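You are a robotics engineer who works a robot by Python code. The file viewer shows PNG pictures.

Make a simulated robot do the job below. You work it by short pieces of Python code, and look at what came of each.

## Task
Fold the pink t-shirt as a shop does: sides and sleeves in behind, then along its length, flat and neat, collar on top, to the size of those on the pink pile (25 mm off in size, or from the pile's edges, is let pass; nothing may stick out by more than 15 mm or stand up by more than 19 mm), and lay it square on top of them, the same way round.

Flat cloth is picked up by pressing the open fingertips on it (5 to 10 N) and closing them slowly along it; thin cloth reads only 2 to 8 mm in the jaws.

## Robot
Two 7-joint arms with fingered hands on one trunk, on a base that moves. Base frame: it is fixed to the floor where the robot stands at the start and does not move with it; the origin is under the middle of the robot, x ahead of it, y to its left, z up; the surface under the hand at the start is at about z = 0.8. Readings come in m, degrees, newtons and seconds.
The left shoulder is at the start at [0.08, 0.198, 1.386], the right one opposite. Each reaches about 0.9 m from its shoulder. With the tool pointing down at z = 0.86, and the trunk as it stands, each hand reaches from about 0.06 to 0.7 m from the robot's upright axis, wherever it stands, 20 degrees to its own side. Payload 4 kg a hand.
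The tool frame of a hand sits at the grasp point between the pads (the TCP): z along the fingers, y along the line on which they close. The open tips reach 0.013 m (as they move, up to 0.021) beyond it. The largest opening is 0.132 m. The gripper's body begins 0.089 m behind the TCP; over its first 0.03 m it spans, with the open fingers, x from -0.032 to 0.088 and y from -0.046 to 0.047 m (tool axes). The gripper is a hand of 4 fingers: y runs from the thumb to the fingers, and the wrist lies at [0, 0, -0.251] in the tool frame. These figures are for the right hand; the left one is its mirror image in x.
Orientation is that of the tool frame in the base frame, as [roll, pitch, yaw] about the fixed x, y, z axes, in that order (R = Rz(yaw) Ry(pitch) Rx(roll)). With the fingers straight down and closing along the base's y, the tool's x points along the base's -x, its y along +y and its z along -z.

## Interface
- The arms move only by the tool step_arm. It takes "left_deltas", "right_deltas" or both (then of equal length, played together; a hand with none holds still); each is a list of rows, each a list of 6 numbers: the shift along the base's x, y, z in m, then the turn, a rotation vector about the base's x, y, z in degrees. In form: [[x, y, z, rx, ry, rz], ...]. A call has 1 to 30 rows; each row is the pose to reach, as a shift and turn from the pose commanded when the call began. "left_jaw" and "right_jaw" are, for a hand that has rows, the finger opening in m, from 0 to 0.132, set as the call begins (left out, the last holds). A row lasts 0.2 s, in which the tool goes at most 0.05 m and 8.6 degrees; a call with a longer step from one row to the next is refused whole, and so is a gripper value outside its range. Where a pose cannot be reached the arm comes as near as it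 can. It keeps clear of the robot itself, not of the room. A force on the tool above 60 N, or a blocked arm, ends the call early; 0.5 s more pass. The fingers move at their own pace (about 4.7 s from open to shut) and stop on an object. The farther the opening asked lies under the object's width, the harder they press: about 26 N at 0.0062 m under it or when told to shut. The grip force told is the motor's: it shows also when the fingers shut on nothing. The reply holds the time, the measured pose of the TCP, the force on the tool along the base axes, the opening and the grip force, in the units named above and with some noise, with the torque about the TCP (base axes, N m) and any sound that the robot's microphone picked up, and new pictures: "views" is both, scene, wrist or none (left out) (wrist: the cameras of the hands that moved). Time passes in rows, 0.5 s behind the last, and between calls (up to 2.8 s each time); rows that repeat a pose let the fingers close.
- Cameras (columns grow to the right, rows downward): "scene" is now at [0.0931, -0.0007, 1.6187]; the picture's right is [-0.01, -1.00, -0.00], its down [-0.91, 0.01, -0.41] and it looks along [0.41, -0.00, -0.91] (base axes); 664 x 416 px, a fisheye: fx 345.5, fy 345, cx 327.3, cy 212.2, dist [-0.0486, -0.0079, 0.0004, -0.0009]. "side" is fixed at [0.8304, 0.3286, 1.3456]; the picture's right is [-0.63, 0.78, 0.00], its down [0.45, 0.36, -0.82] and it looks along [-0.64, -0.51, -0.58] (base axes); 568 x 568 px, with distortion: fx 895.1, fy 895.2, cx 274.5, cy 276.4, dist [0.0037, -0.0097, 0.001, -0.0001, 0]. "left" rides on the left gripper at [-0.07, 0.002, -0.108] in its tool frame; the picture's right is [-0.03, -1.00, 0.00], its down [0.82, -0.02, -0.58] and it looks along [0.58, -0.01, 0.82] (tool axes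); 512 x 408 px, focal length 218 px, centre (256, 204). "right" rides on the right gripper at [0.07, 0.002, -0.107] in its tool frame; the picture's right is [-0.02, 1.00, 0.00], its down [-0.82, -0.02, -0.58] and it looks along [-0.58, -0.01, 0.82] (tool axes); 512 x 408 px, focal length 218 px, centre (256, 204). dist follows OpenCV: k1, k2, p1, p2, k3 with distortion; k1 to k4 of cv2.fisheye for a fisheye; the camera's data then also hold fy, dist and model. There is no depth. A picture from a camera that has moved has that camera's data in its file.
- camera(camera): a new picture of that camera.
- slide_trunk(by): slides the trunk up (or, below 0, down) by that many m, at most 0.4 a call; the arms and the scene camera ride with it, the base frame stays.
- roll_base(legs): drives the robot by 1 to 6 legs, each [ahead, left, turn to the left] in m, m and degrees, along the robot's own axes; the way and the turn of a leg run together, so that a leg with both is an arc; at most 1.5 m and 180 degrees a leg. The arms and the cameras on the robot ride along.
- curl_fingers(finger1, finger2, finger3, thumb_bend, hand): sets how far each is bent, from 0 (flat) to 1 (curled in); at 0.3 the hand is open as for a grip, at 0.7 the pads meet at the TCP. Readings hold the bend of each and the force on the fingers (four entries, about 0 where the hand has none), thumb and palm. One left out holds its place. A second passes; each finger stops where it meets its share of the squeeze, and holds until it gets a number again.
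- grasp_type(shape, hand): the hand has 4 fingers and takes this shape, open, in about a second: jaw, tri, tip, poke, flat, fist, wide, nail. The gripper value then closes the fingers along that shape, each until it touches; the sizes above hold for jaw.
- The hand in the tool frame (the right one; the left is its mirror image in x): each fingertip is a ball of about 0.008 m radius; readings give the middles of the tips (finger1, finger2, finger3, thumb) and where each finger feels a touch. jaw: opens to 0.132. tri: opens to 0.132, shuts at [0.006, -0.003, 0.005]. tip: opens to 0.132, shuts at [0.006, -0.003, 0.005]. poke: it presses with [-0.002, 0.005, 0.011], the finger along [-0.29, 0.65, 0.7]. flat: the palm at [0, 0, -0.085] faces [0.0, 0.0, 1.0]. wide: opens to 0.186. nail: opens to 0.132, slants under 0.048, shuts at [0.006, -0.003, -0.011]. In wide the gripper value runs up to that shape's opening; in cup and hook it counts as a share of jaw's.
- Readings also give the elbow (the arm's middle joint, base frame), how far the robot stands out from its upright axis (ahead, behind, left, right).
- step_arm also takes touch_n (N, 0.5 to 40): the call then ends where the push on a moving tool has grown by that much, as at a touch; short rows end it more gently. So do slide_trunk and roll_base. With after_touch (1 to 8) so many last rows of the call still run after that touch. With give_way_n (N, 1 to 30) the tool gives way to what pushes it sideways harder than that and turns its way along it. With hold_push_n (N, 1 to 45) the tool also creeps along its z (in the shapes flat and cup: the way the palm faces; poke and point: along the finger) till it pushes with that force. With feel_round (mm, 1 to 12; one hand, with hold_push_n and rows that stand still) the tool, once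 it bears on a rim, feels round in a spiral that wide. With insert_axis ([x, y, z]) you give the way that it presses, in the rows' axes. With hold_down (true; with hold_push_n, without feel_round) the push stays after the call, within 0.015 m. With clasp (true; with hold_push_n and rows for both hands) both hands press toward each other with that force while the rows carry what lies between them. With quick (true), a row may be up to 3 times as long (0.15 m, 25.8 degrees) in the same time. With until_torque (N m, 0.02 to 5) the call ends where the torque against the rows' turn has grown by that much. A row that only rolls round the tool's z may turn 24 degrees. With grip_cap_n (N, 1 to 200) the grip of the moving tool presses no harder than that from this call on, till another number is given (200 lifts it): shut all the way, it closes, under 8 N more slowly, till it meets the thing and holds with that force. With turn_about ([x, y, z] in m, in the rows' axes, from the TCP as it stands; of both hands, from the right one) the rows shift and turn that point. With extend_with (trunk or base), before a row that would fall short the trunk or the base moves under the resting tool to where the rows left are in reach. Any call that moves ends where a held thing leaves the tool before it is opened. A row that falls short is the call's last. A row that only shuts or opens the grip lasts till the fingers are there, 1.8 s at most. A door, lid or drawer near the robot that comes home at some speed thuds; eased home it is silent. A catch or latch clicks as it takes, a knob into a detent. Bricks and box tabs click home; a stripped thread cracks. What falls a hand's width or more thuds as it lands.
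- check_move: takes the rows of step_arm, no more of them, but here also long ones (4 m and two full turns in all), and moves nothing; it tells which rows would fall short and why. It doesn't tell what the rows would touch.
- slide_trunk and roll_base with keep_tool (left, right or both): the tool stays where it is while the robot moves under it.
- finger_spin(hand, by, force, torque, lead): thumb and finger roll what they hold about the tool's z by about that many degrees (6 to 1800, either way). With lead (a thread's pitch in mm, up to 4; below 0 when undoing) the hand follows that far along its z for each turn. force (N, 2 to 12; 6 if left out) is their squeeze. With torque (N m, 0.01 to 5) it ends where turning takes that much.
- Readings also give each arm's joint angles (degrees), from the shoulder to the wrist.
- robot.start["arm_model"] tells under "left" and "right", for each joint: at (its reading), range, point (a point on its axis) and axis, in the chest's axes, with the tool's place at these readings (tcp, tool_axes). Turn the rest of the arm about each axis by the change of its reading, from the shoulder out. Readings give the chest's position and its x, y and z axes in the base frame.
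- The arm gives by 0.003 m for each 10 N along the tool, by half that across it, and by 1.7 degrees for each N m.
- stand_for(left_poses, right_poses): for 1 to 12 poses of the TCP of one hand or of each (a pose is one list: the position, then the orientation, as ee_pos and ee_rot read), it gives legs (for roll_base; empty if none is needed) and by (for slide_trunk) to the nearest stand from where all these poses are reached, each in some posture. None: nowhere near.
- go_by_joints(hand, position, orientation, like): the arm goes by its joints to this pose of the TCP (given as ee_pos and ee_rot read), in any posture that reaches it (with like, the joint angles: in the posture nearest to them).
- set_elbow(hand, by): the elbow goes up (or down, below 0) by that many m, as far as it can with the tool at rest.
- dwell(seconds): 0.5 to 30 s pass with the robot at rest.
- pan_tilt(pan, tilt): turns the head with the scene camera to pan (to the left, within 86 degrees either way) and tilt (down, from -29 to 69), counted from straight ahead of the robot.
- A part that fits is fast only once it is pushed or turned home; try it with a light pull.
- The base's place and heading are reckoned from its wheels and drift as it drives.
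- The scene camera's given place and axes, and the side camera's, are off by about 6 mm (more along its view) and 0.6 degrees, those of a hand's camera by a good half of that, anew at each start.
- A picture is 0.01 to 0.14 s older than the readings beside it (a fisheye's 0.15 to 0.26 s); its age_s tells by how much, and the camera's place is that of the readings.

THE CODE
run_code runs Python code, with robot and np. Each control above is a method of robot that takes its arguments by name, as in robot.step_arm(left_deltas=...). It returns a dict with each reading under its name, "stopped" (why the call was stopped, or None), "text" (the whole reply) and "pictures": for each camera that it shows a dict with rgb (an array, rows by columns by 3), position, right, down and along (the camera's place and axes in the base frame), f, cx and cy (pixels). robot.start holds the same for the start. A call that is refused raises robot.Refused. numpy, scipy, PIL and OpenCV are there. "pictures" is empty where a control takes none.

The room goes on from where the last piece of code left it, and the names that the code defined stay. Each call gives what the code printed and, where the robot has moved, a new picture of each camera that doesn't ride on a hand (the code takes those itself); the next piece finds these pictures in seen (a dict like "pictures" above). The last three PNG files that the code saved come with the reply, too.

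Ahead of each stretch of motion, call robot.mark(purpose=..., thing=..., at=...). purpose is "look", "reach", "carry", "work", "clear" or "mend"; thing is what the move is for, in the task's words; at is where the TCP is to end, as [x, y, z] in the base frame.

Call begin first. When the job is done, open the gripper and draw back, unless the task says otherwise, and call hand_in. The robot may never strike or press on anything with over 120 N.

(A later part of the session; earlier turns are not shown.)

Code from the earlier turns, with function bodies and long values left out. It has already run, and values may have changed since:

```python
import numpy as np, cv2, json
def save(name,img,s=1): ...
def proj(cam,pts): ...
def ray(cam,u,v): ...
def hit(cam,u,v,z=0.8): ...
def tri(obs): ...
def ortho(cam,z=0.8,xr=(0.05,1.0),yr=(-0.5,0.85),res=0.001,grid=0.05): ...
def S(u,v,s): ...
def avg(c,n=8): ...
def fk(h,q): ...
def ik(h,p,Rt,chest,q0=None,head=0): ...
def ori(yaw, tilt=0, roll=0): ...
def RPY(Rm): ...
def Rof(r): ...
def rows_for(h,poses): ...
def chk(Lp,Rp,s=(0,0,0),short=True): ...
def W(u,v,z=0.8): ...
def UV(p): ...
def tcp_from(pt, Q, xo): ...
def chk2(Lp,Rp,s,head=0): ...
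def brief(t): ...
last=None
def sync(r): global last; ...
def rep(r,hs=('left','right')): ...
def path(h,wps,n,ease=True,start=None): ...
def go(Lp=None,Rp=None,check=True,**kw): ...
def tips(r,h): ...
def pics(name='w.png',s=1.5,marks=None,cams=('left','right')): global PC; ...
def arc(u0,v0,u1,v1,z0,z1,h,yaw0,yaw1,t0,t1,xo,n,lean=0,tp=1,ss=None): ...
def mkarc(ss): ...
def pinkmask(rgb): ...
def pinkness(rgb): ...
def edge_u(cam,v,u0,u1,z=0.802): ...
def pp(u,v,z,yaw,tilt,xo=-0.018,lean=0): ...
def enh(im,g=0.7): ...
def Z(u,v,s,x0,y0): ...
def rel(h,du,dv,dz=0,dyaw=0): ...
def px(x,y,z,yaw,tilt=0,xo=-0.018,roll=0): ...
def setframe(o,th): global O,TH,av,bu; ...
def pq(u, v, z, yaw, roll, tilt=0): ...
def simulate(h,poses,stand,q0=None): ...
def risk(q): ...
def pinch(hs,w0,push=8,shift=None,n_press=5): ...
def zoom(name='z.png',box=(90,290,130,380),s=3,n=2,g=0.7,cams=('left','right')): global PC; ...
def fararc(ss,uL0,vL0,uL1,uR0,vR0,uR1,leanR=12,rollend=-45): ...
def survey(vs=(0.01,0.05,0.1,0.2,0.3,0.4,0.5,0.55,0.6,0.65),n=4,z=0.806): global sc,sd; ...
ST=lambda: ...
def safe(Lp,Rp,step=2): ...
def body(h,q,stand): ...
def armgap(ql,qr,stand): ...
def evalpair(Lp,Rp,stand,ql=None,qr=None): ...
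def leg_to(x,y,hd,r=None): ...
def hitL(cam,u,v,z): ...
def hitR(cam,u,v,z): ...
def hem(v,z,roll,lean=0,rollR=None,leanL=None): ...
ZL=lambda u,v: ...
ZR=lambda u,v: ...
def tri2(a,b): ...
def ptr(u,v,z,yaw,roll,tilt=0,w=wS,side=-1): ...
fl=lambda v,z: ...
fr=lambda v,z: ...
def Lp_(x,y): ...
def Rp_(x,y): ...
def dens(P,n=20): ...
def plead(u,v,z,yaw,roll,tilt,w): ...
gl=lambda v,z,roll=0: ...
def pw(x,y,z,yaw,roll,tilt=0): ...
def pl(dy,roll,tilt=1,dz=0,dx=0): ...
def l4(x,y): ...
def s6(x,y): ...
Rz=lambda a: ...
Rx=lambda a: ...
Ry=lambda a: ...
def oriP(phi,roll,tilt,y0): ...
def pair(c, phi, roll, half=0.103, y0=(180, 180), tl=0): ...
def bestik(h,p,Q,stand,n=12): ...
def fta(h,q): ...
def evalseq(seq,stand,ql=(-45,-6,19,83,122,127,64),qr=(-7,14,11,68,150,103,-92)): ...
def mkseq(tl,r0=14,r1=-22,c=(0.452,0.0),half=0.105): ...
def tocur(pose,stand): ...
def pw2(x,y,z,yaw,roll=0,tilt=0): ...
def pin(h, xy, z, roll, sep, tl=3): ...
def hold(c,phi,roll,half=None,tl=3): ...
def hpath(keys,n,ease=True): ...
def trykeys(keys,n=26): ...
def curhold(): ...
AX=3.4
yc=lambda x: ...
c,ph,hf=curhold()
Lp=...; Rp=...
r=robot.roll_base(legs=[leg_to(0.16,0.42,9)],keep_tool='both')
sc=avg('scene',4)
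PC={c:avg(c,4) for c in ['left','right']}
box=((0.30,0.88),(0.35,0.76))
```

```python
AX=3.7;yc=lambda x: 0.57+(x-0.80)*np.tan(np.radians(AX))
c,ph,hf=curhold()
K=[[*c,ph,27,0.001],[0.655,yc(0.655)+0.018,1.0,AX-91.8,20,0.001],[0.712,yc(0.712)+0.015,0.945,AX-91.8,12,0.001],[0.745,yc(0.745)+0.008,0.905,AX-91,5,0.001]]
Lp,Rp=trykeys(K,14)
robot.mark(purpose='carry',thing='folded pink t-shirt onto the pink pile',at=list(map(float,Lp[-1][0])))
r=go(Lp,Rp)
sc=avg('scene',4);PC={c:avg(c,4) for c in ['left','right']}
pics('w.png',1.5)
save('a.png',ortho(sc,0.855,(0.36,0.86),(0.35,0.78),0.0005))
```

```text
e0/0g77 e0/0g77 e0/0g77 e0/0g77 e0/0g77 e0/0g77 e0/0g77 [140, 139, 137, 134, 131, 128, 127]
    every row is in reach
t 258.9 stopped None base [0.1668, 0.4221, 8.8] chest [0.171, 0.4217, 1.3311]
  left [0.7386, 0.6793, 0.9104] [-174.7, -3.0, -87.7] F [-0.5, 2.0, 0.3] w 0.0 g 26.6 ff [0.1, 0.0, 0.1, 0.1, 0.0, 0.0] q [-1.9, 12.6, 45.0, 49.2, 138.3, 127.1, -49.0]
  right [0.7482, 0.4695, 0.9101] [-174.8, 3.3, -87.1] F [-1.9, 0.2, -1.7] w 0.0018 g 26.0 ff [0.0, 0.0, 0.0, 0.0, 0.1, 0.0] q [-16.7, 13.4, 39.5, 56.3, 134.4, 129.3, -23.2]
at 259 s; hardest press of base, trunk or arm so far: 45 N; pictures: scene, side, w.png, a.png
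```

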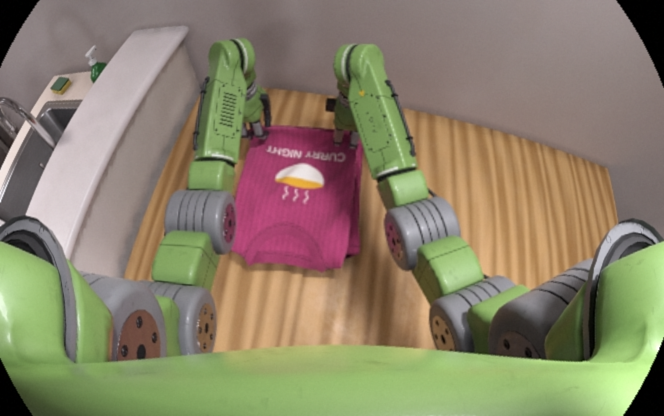

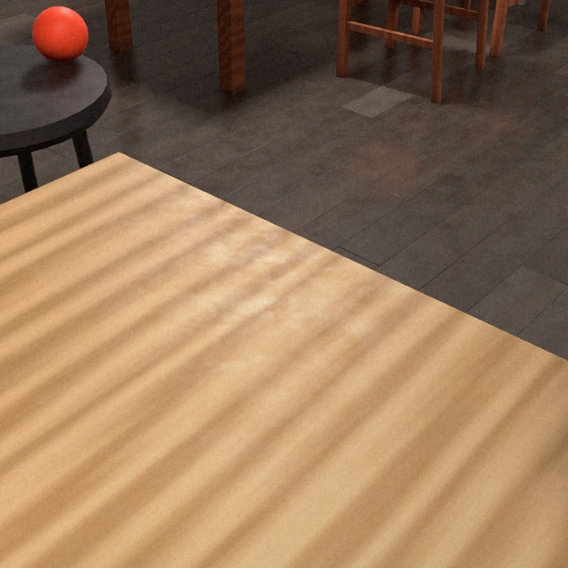

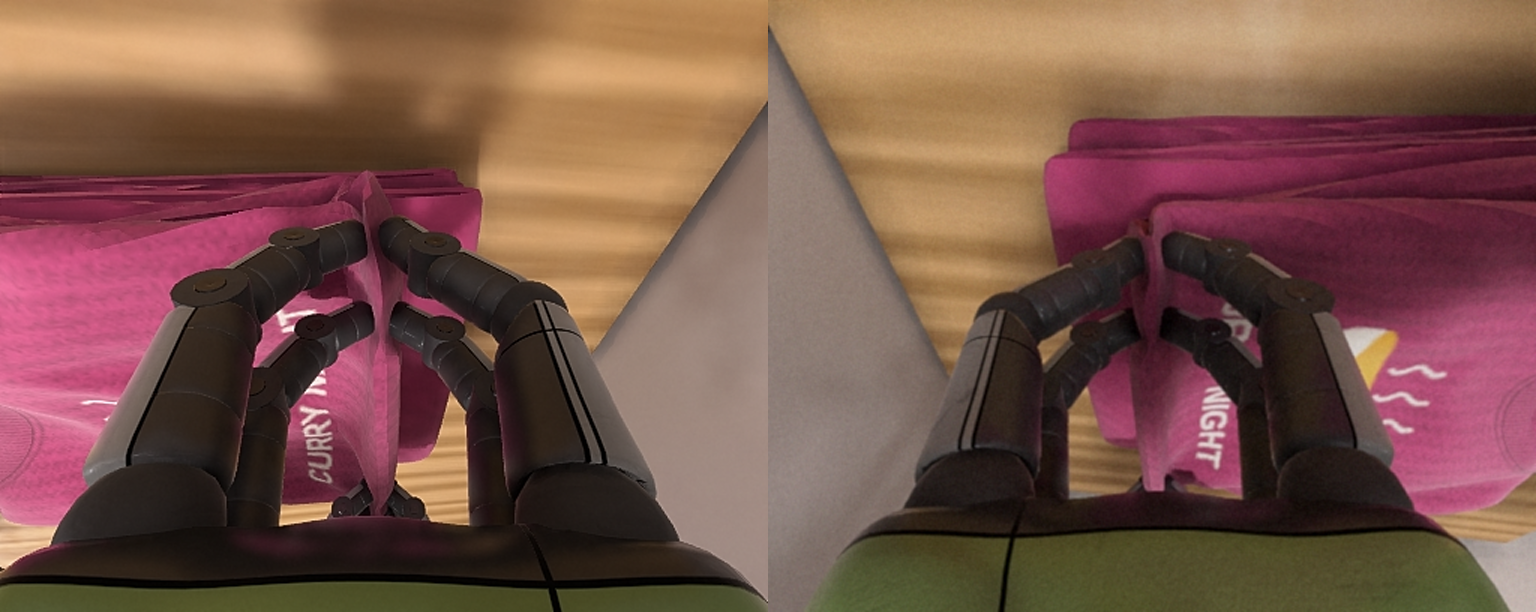

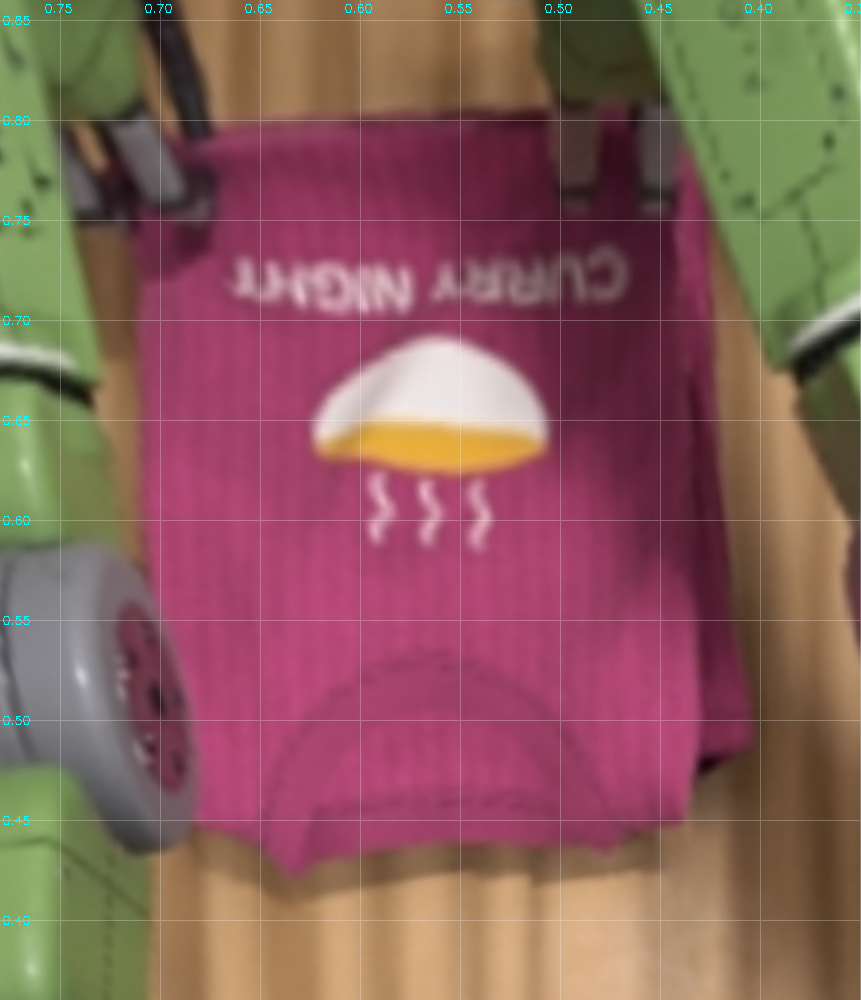

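```python
PC={c:avg(c,5) for c in ['left','right']};sc=avg('scene',8)
save('a.png',np.vstack([enh(cv2.resize(PC['left']['rgb'][95:200,0:330],None,fx=4.5,fy=4.5,interpolation=cv2.INTER_CUBIC),0.6),enh(cv2.resize(PC['right']['rgb'][65:170,182:512],None,fx=4.5,fy=4.5,interpolation=cv2.INTER_CUBIC),0.6)]))
save('b.png',enh(cv2.resize(sc['rgb'][115:285,215:385],None,fx=7,fy=7,interpolation=cv2.INTER_CUBIC),0.7))
box=((0.50,0.86),(0.35,0.76))
save('c.png',np.hstack([enh(ortho(PC['left'],0.85,*box,0.00055),0.7),enh(ortho(PC['right'],0.85,*box,0.00055),0.7)]))
print(sc['position'],PC['left']['position'],PC['right']['position'])
```

```text
[0.2618 0.4364 1.5636] [0.7238 0.7538 1.0146] [0.7402 0.3941 1.013 ]
at 259 s; hardest press of base, trunk or arm so far: 45 N; pictures: a.png, b.png, c.png
```

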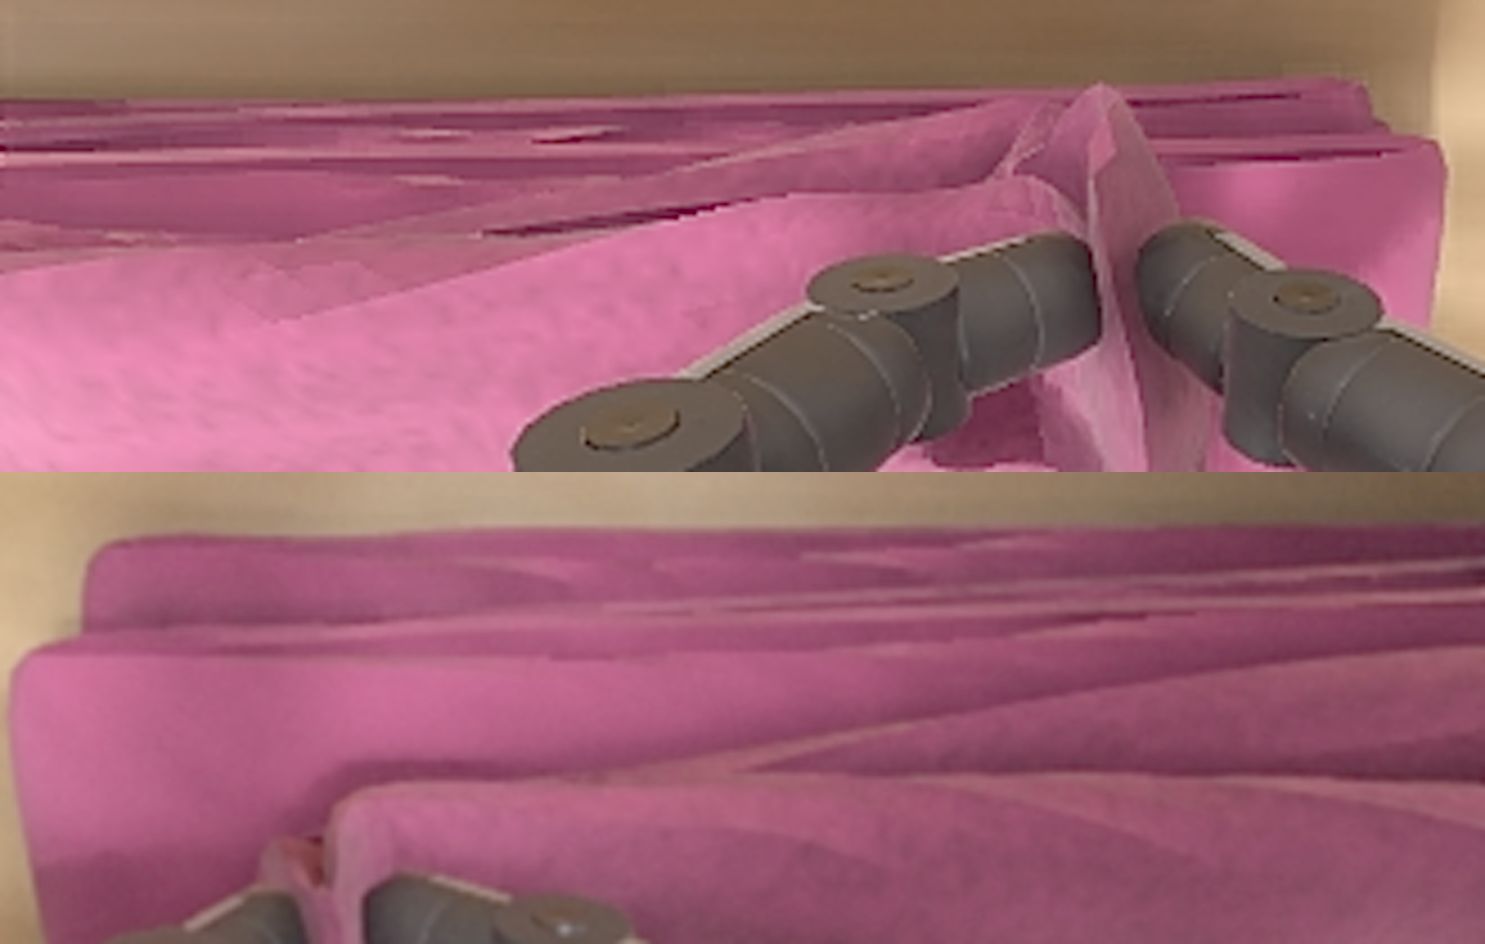

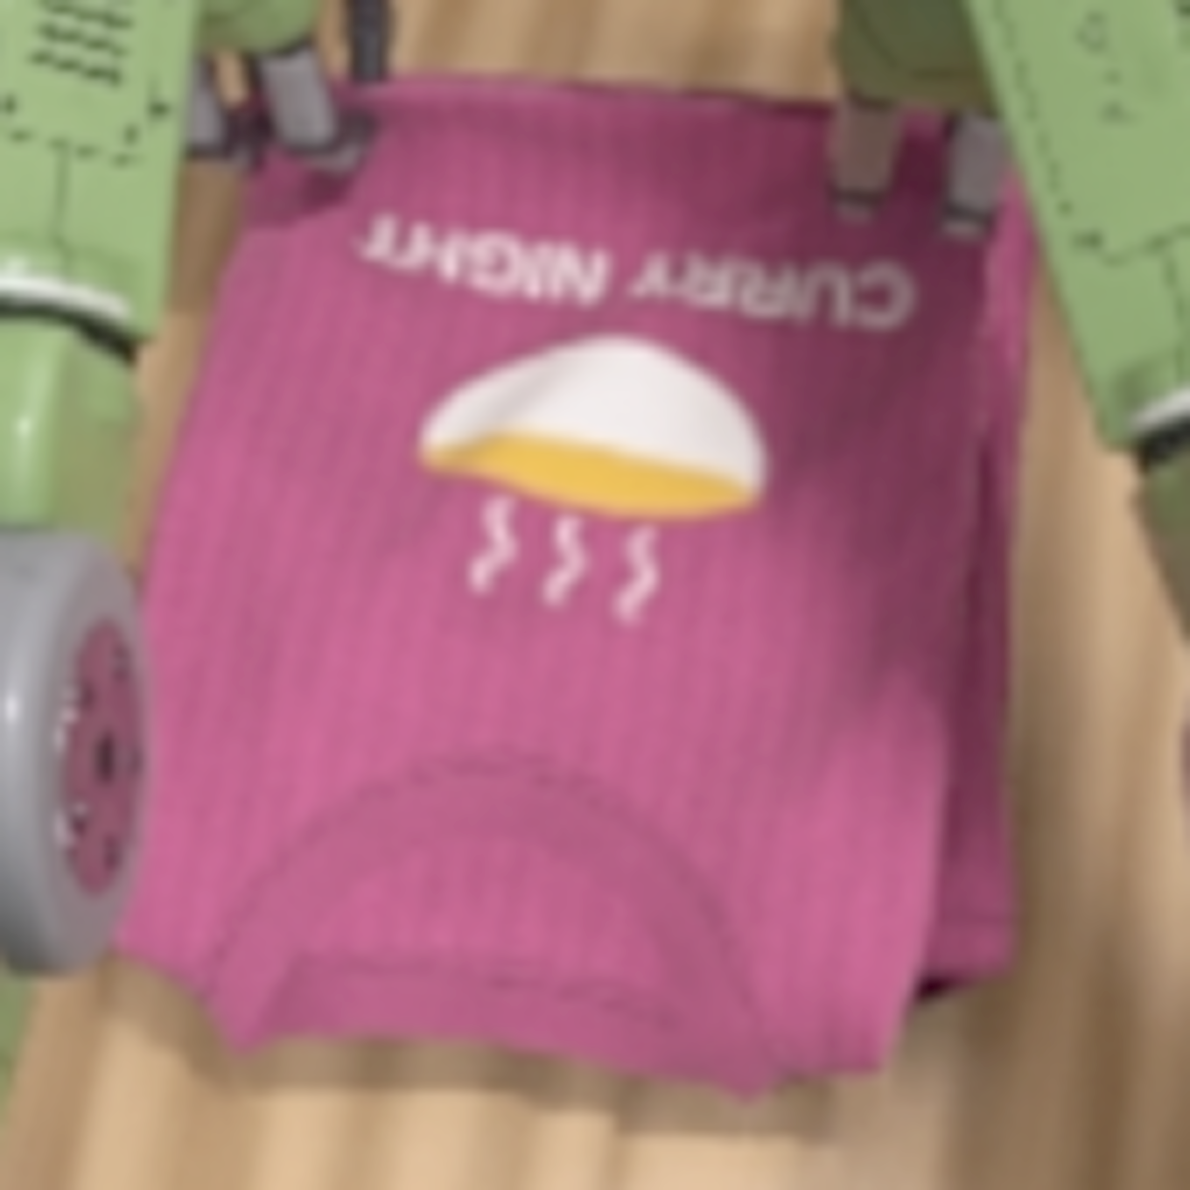

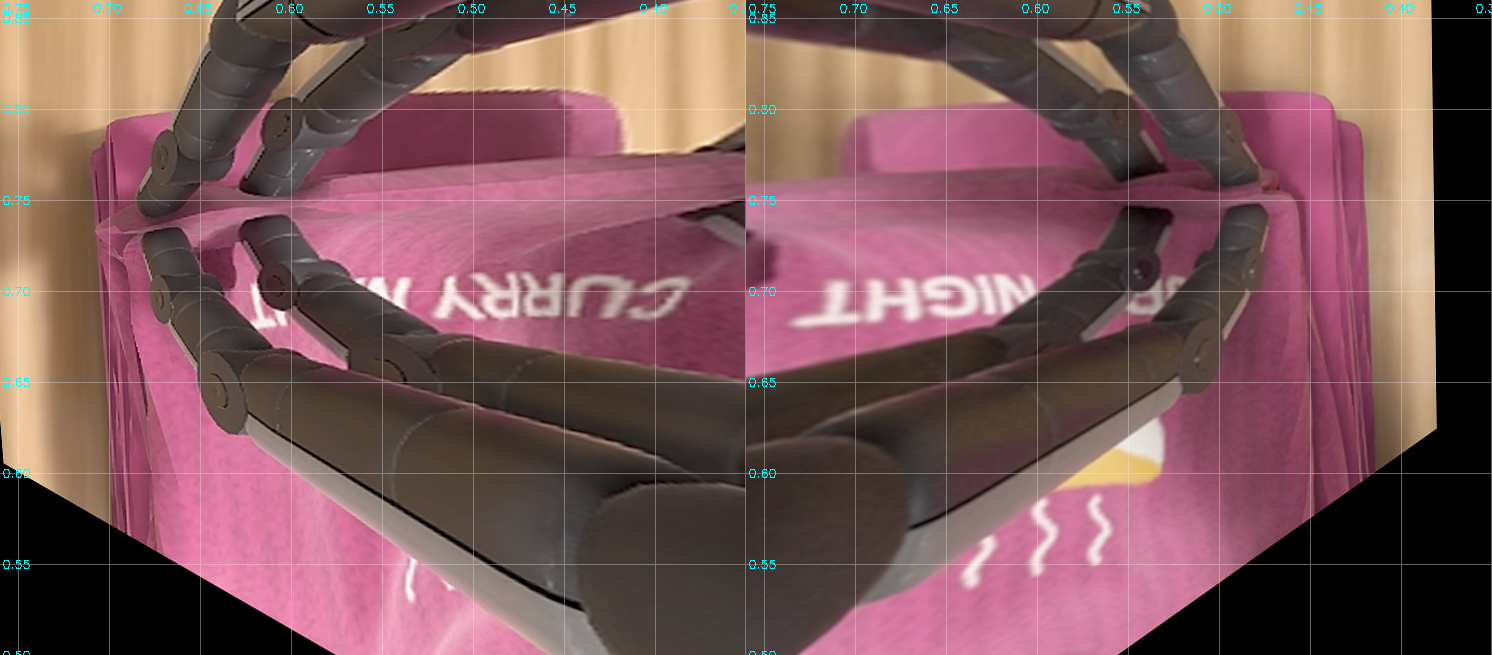

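```python
c,ph,hf=curhold();print(c,ph)
K=[[*c,ph,5,0.001],[0.763,yc(0.763)-0.002,0.895,AX-90.3,0,0.001],[0.776,yc(0.776)-0.005,0.885,AX-90.2,-4,0.001],[0.781,yc(0.781)-0.005,0.879,AX-90.2,-7,0.001]]
Lp,Rp=trykeys(K,8)
for dx,ro in [(0.02,-7),(0.045,-3),(0.045,0),(0.06,0),(0.06,4)]:
    P=hold((0.781+dx,yc(0.781+dx)-0.005,0.882),AX-90,ro);print(dx,ro,brief(chk([Lp[-1],P[0]],[Rp[-1],P[1]])))
```

```text
[0.745  0.5744 0.905 ] -87.30000000000001
e0/0g77 e0/0g77 e0/0g77 e0/0g77 [126, 125, 122, 119]
    every row is in reach
0.02 -7 every row is in reach
0.045 -3 every row is in reach
0.045 0 every row is in reach
0.06 0 every row is in reach
0.06 4 every row is in reach
at 259 s; hardest press of base, trunk or arm so far: 45 N; pictures: scene, side
```

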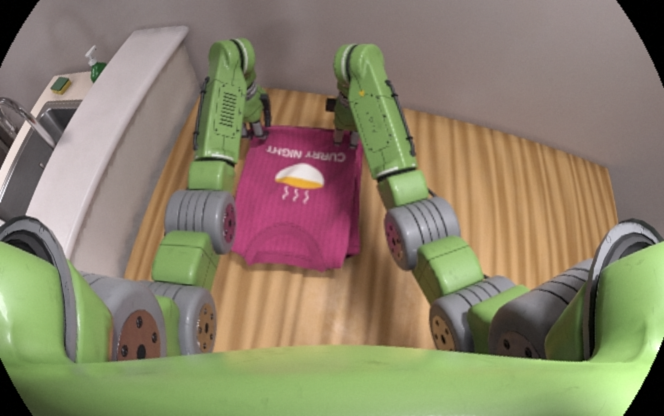

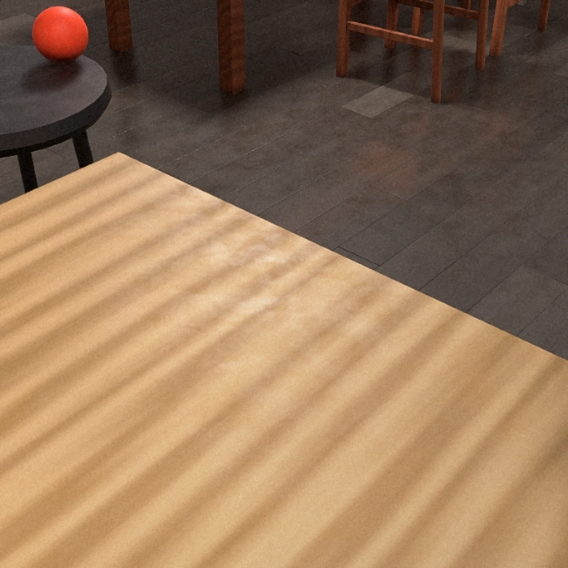

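```python
robot.mark(purpose='carry',thing='folded pink t-shirt onto the pink pile',at=list(map(float,Lp[-1][0])))
r=go(Lp,Rp)
sc=avg('scene',6);PC={c:avg(c,4) for c in ['left','right']}
pics('w.png',1.5)
save('a.png',ortho(sc,0.865,(0.36,0.86),(0.35,0.78),0.0005))
save('b.png',np.vstack([enh(cv2.resize(PC['left']['rgb'][95:220,0:330],None,fx=4.5,fy=4.5,interpolation=cv2.INTER_CUBIC),0.6),enh(cv2.resize(PC['right']['rgb'][85:210,182:512],None,fx=4.5,fy=4.5,interpolation=cv2.INTER_CUBIC),0.6)]))
```

```text
t 261.1 stopped None base [0.1667, 0.4221, 8.8] chest [0.1698, 0.4216, 1.3312]
  left [0.7739, 0.6691, 0.8867] [173.2, -3.1, -86.0] F [-2.7, 3.3, 6.4] w 0.0 g 26.0 ff [0.1, 0.1, 0.0, 0.1, 0.1, 0.1] q [-3.6, 43.3, 21.4, 26.0, 141.8, 120.4, -42.6]
  right [0.7863, 0.4587, 0.8854] [173.1, 3.0, -87.0] F [-3.3, 1.3, 3.2] w 0.0018 g 26.1 ff [0.0, 0.1, 0.0, 0.0, 0.1, 0.0] q [-12.1, 39.0, 21.6, 33.6, 141.9, 123.9, -24.6]
at 261 s; hardest press of base, trunk or arm so far: 45 N; pictures: scene, side, w.png, a.png, b.png
```

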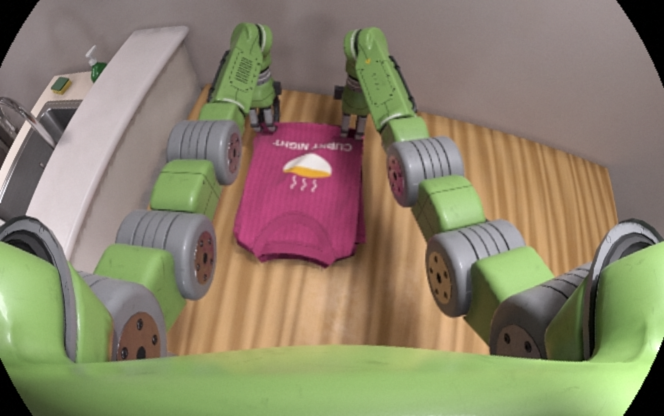

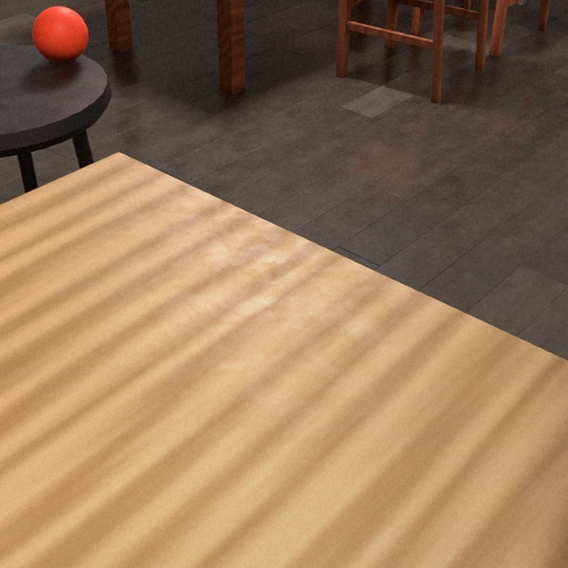

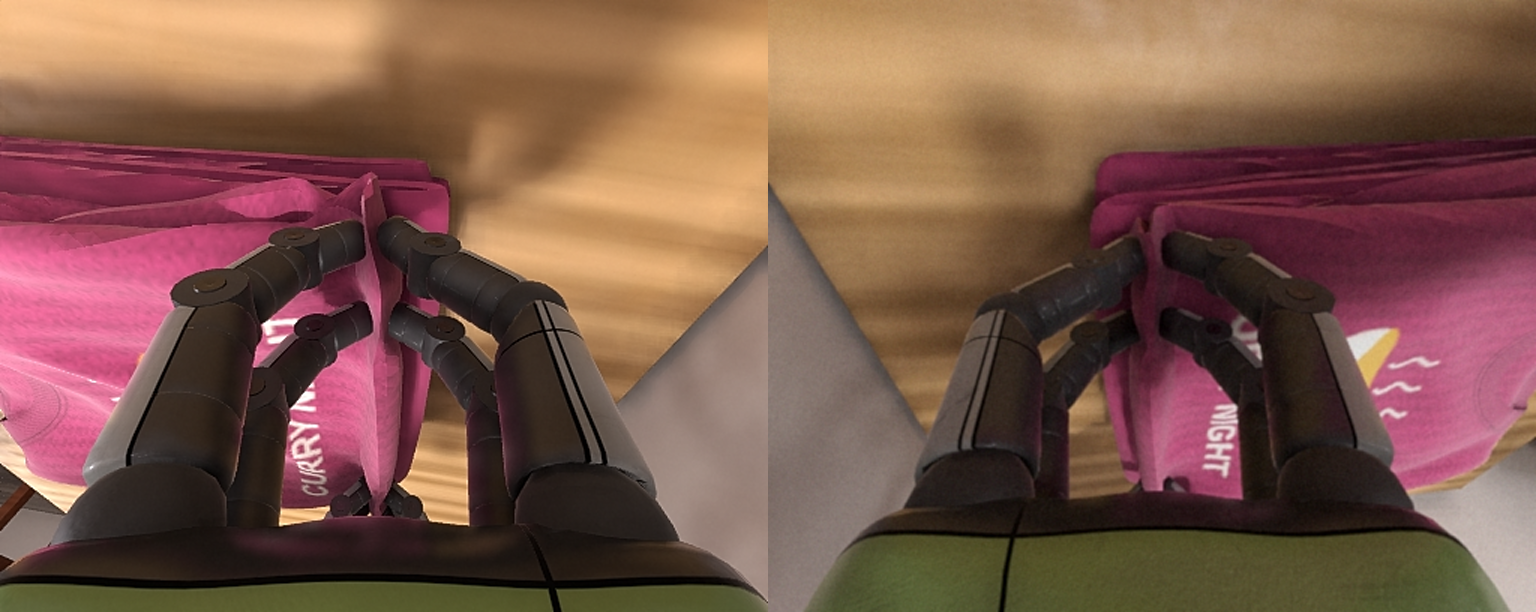

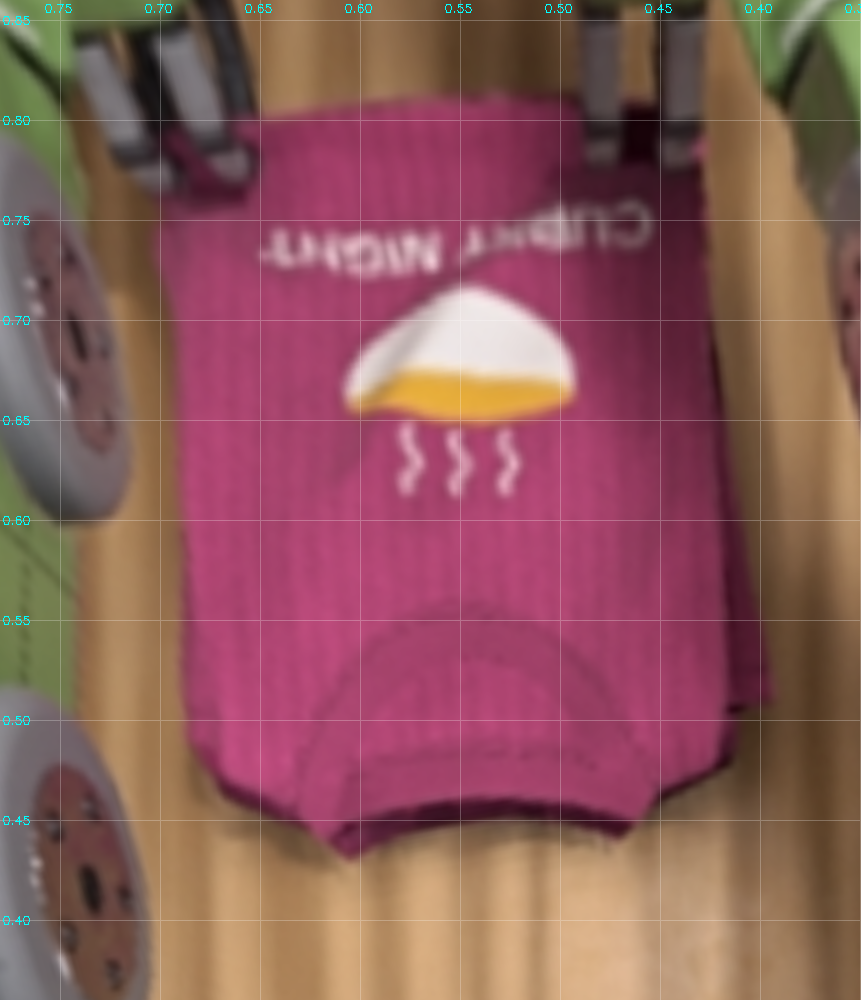

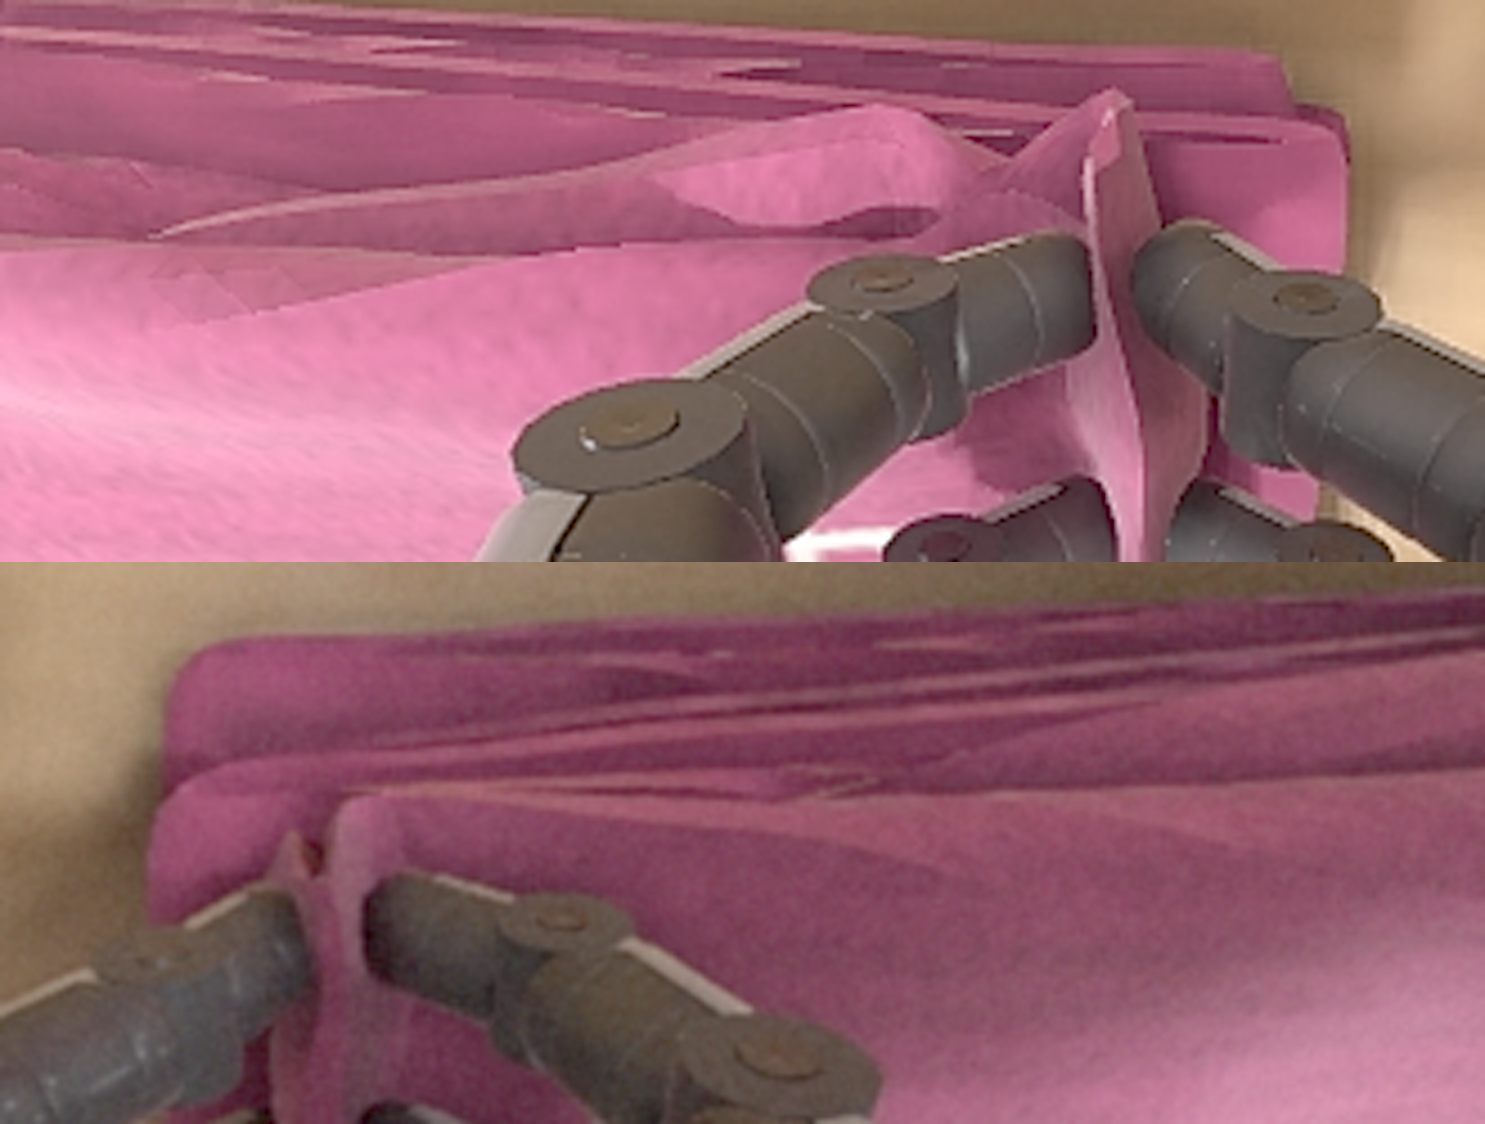

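```python
SC_C=sc
c,ph,hf=curhold();print(c,ph)
K=[[*c,ph,-7,0.001],[0.765,0.5638,0.90,-86.8,-2,0.001],[0.70,0.564,0.96,-87.5,12,0.001],[0.61,0.566,1.04,-89,25,0.001],[0.532,0.569,1.112,-89.8,35,0.001]]
Lp,Rp=trykeys(K,16)
safe(Lp,Rp,2)
```

```text
[0.781  0.5638 0.879 ] -86.5
e0/0g77 e0/0g77 e0/0g77 e0/0g77 e0/0g77 e0/0g77 e0/0g77 e0/0g77 [125, 131, 135, 139, 142, 144, 146, 147]
    l:16 robot's body short by 0.008 m and 1.0 degrees
left err 0.0 risk [-0. -0. -0. -1.  2.  8. 17. 23.] [ 10. -51.  76. 120. 135. 148. -70.]
right err 0.0 risk [  -0.   -0.   -0.  -16.  -38.  -63.  -86. -100.] [-54. -47.  88.  99.  82. 154. -24.]
at 261 s; hardest press of base, trunk or arm so far: 45 N; pictures: scene, side
```

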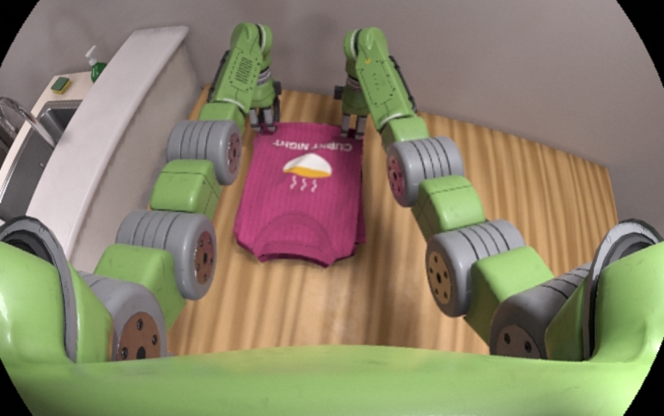

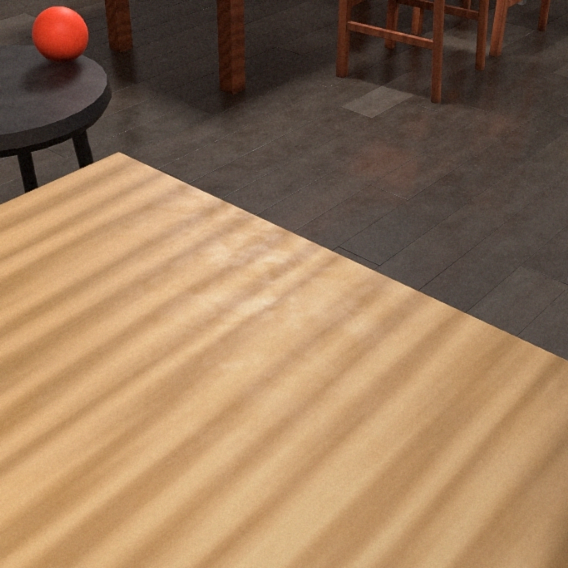

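```python
for top in [(0.565,1.085,22),(0.56,1.095,22),(0.57,1.08,18),(0.555,1.10,25),(0.575,1.075,22)]:
    K=[[*c,ph,-7,0.001],[0.765,0.5638,0.90,-86.8,-2,0.001],[0.70,0.564,0.96,-87.5,8,0.001],[0.63,0.566,1.025,-89,15,0.001],[top[0],0.569,top[1],-89.8,top[2],0.001]]
    Lp,Rp,V=hpath(K,16);print(top,brief(chk(Lp,Rp)));safe(Lp,None,2)
    o=simulate('left',Lp[1::2],ST());print([round(fta('left',x[0])) for x in o])
```

```text
(0.565, 1.085, 22) every row is in reach
left err 0.0 risk [-0. -0. -0. -1. -0.  2.  6.  9.] [  4. -47.  93.  91. 122. 155. -75.]
[93, 97, 101, 104, 106, 108, 108, 109]
(0.56, 1.095, 22) every row is in reach
left err 0.0 risk [-0. -0. -0. -1. -0.  3.  7. 10.] [  5. -47.  94.  92. 118. 161. -79.]
[93, 97, 101, 104, 106, 108, 109, 111]
(0.57, 1.08, 18) every row is in reach
left err 0.6 risk [-0. -0. -0. -1. -1.  1.  4.  7.] [  3. -43.  94.  85. 114. 163. -81.]
[93, 97, 100, 103, 106, 108, 109, 111]
(0.555, 1.1, 25) every row is in reach
left err 0.0 risk [-0. -0. -0. -1.  0.  4.  9. 12.] [  5. -50.  92.  97. 123. 156. -75.]
[94, 97, 101, 104, 107, 108, 109, 109]
(0.575, 1.075, 22) every row is in reach
left err 0.0 risk [-0. -0. -0. -1. -1.  2.  5.  8.] [  4. -43.  89.  90. 124. 153. -73.]
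[93, 97, 100, 103, 106, 107, 108, 108]
at 261 s; hardest press of base, trunk or arm so far: 45 N; pictures: scene, side
```

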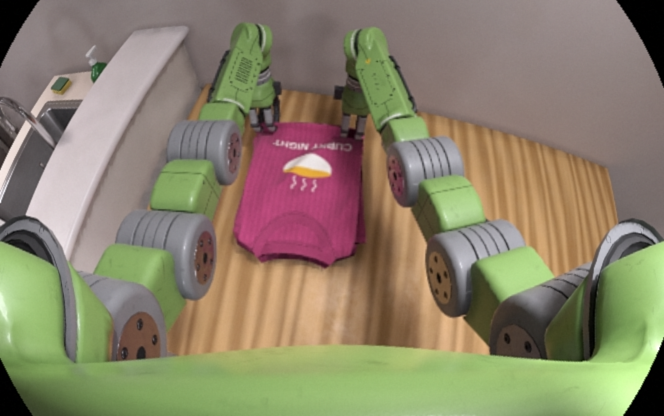

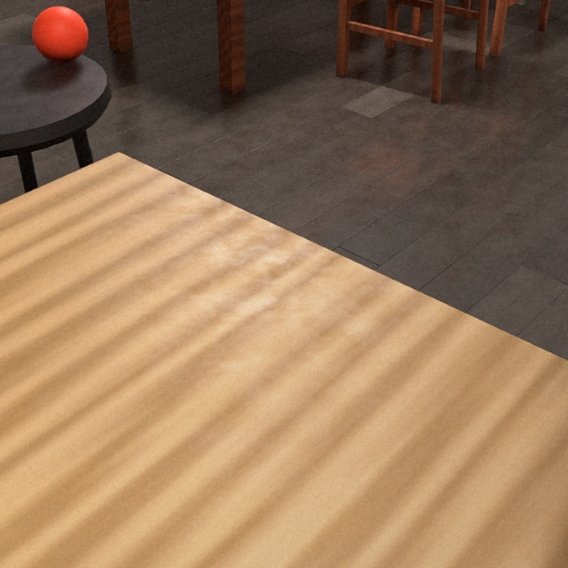

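```python
K=[[*c,ph,-7,0.001],[0.765,0.5638,0.90,-86.8,-2,0.001],[0.703,0.564,0.96,-87.5,8,0.001],[0.635,0.565,1.025,-89,15,0.001],[0.583,0.571,1.078,-89.8,20,0.001]]
Lp,Rp,V=hpath(K,15);print(brief(chk(Lp,Rp)));safe(Lp,Rp,3)
robot.mark(purpose='mend',thing='square the tail of the pink t-shirt on the pile',at=list(map(float,Lp[-1][0])))
r=go(Lp,Rp)
sc=avg('scene',6);PC={c_:avg(c_,4) for c_ in ['left','right']}
save('a.png',ortho(sc,0.865,(0.36,0.86),(0.35,0.78),0.0005))
box=((0.38,0.86),(0.35,0.76))
save('c.png',np.hstack([enh(ortho(PC['left'],0.855,*box,0.00055),0.7),enh(ortho(PC['right'],0.855,*box,0.00055),0.7)]))
pics('w.png',1.5)
```

```text
every row is in reach
left err 0.0 risk [-0. -0. -1.  2.  7.] [  3. -42.  93.  83. 121. 155. -75.]
right err 0.0 risk [ -0.  -0. -15. -41. -58.] [-36. -36.  92.  78.  97. 159. -33.]
t 264.5 stopped None base [0.1668, 0.4221, 8.8] chest [0.1684, 0.4212, 1.3343]
  left [0.5801, 0.6761, 1.0834] [-159.8, -2.7, -91.1] F [-0.4, 0.6, 0.1] w 0.0 g 26.2 ff [0.0, 0.0, 0.0, 0.1, 0.0, 0.0] q [3.2, -39.4, 89.7, 85.7, 118.8, 158.4, -77.3]
  right [0.58, 0.466, 1.0828] [-160.0, 2.9, -88.9] F [-1.3, -0.9, -0.8] w 0.0018 g 26.7 ff [0.1, 0.1, 0.0, 0.0, 0.0, 0.1] q [-35.7, -36.8, 92.2, 78.3, 98.4, 157.8, -32.0]
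at 265 s; hardest press of base, trunk or arm so far: 45 N; pictures: scene, side, a.png, c.png, w.png
```

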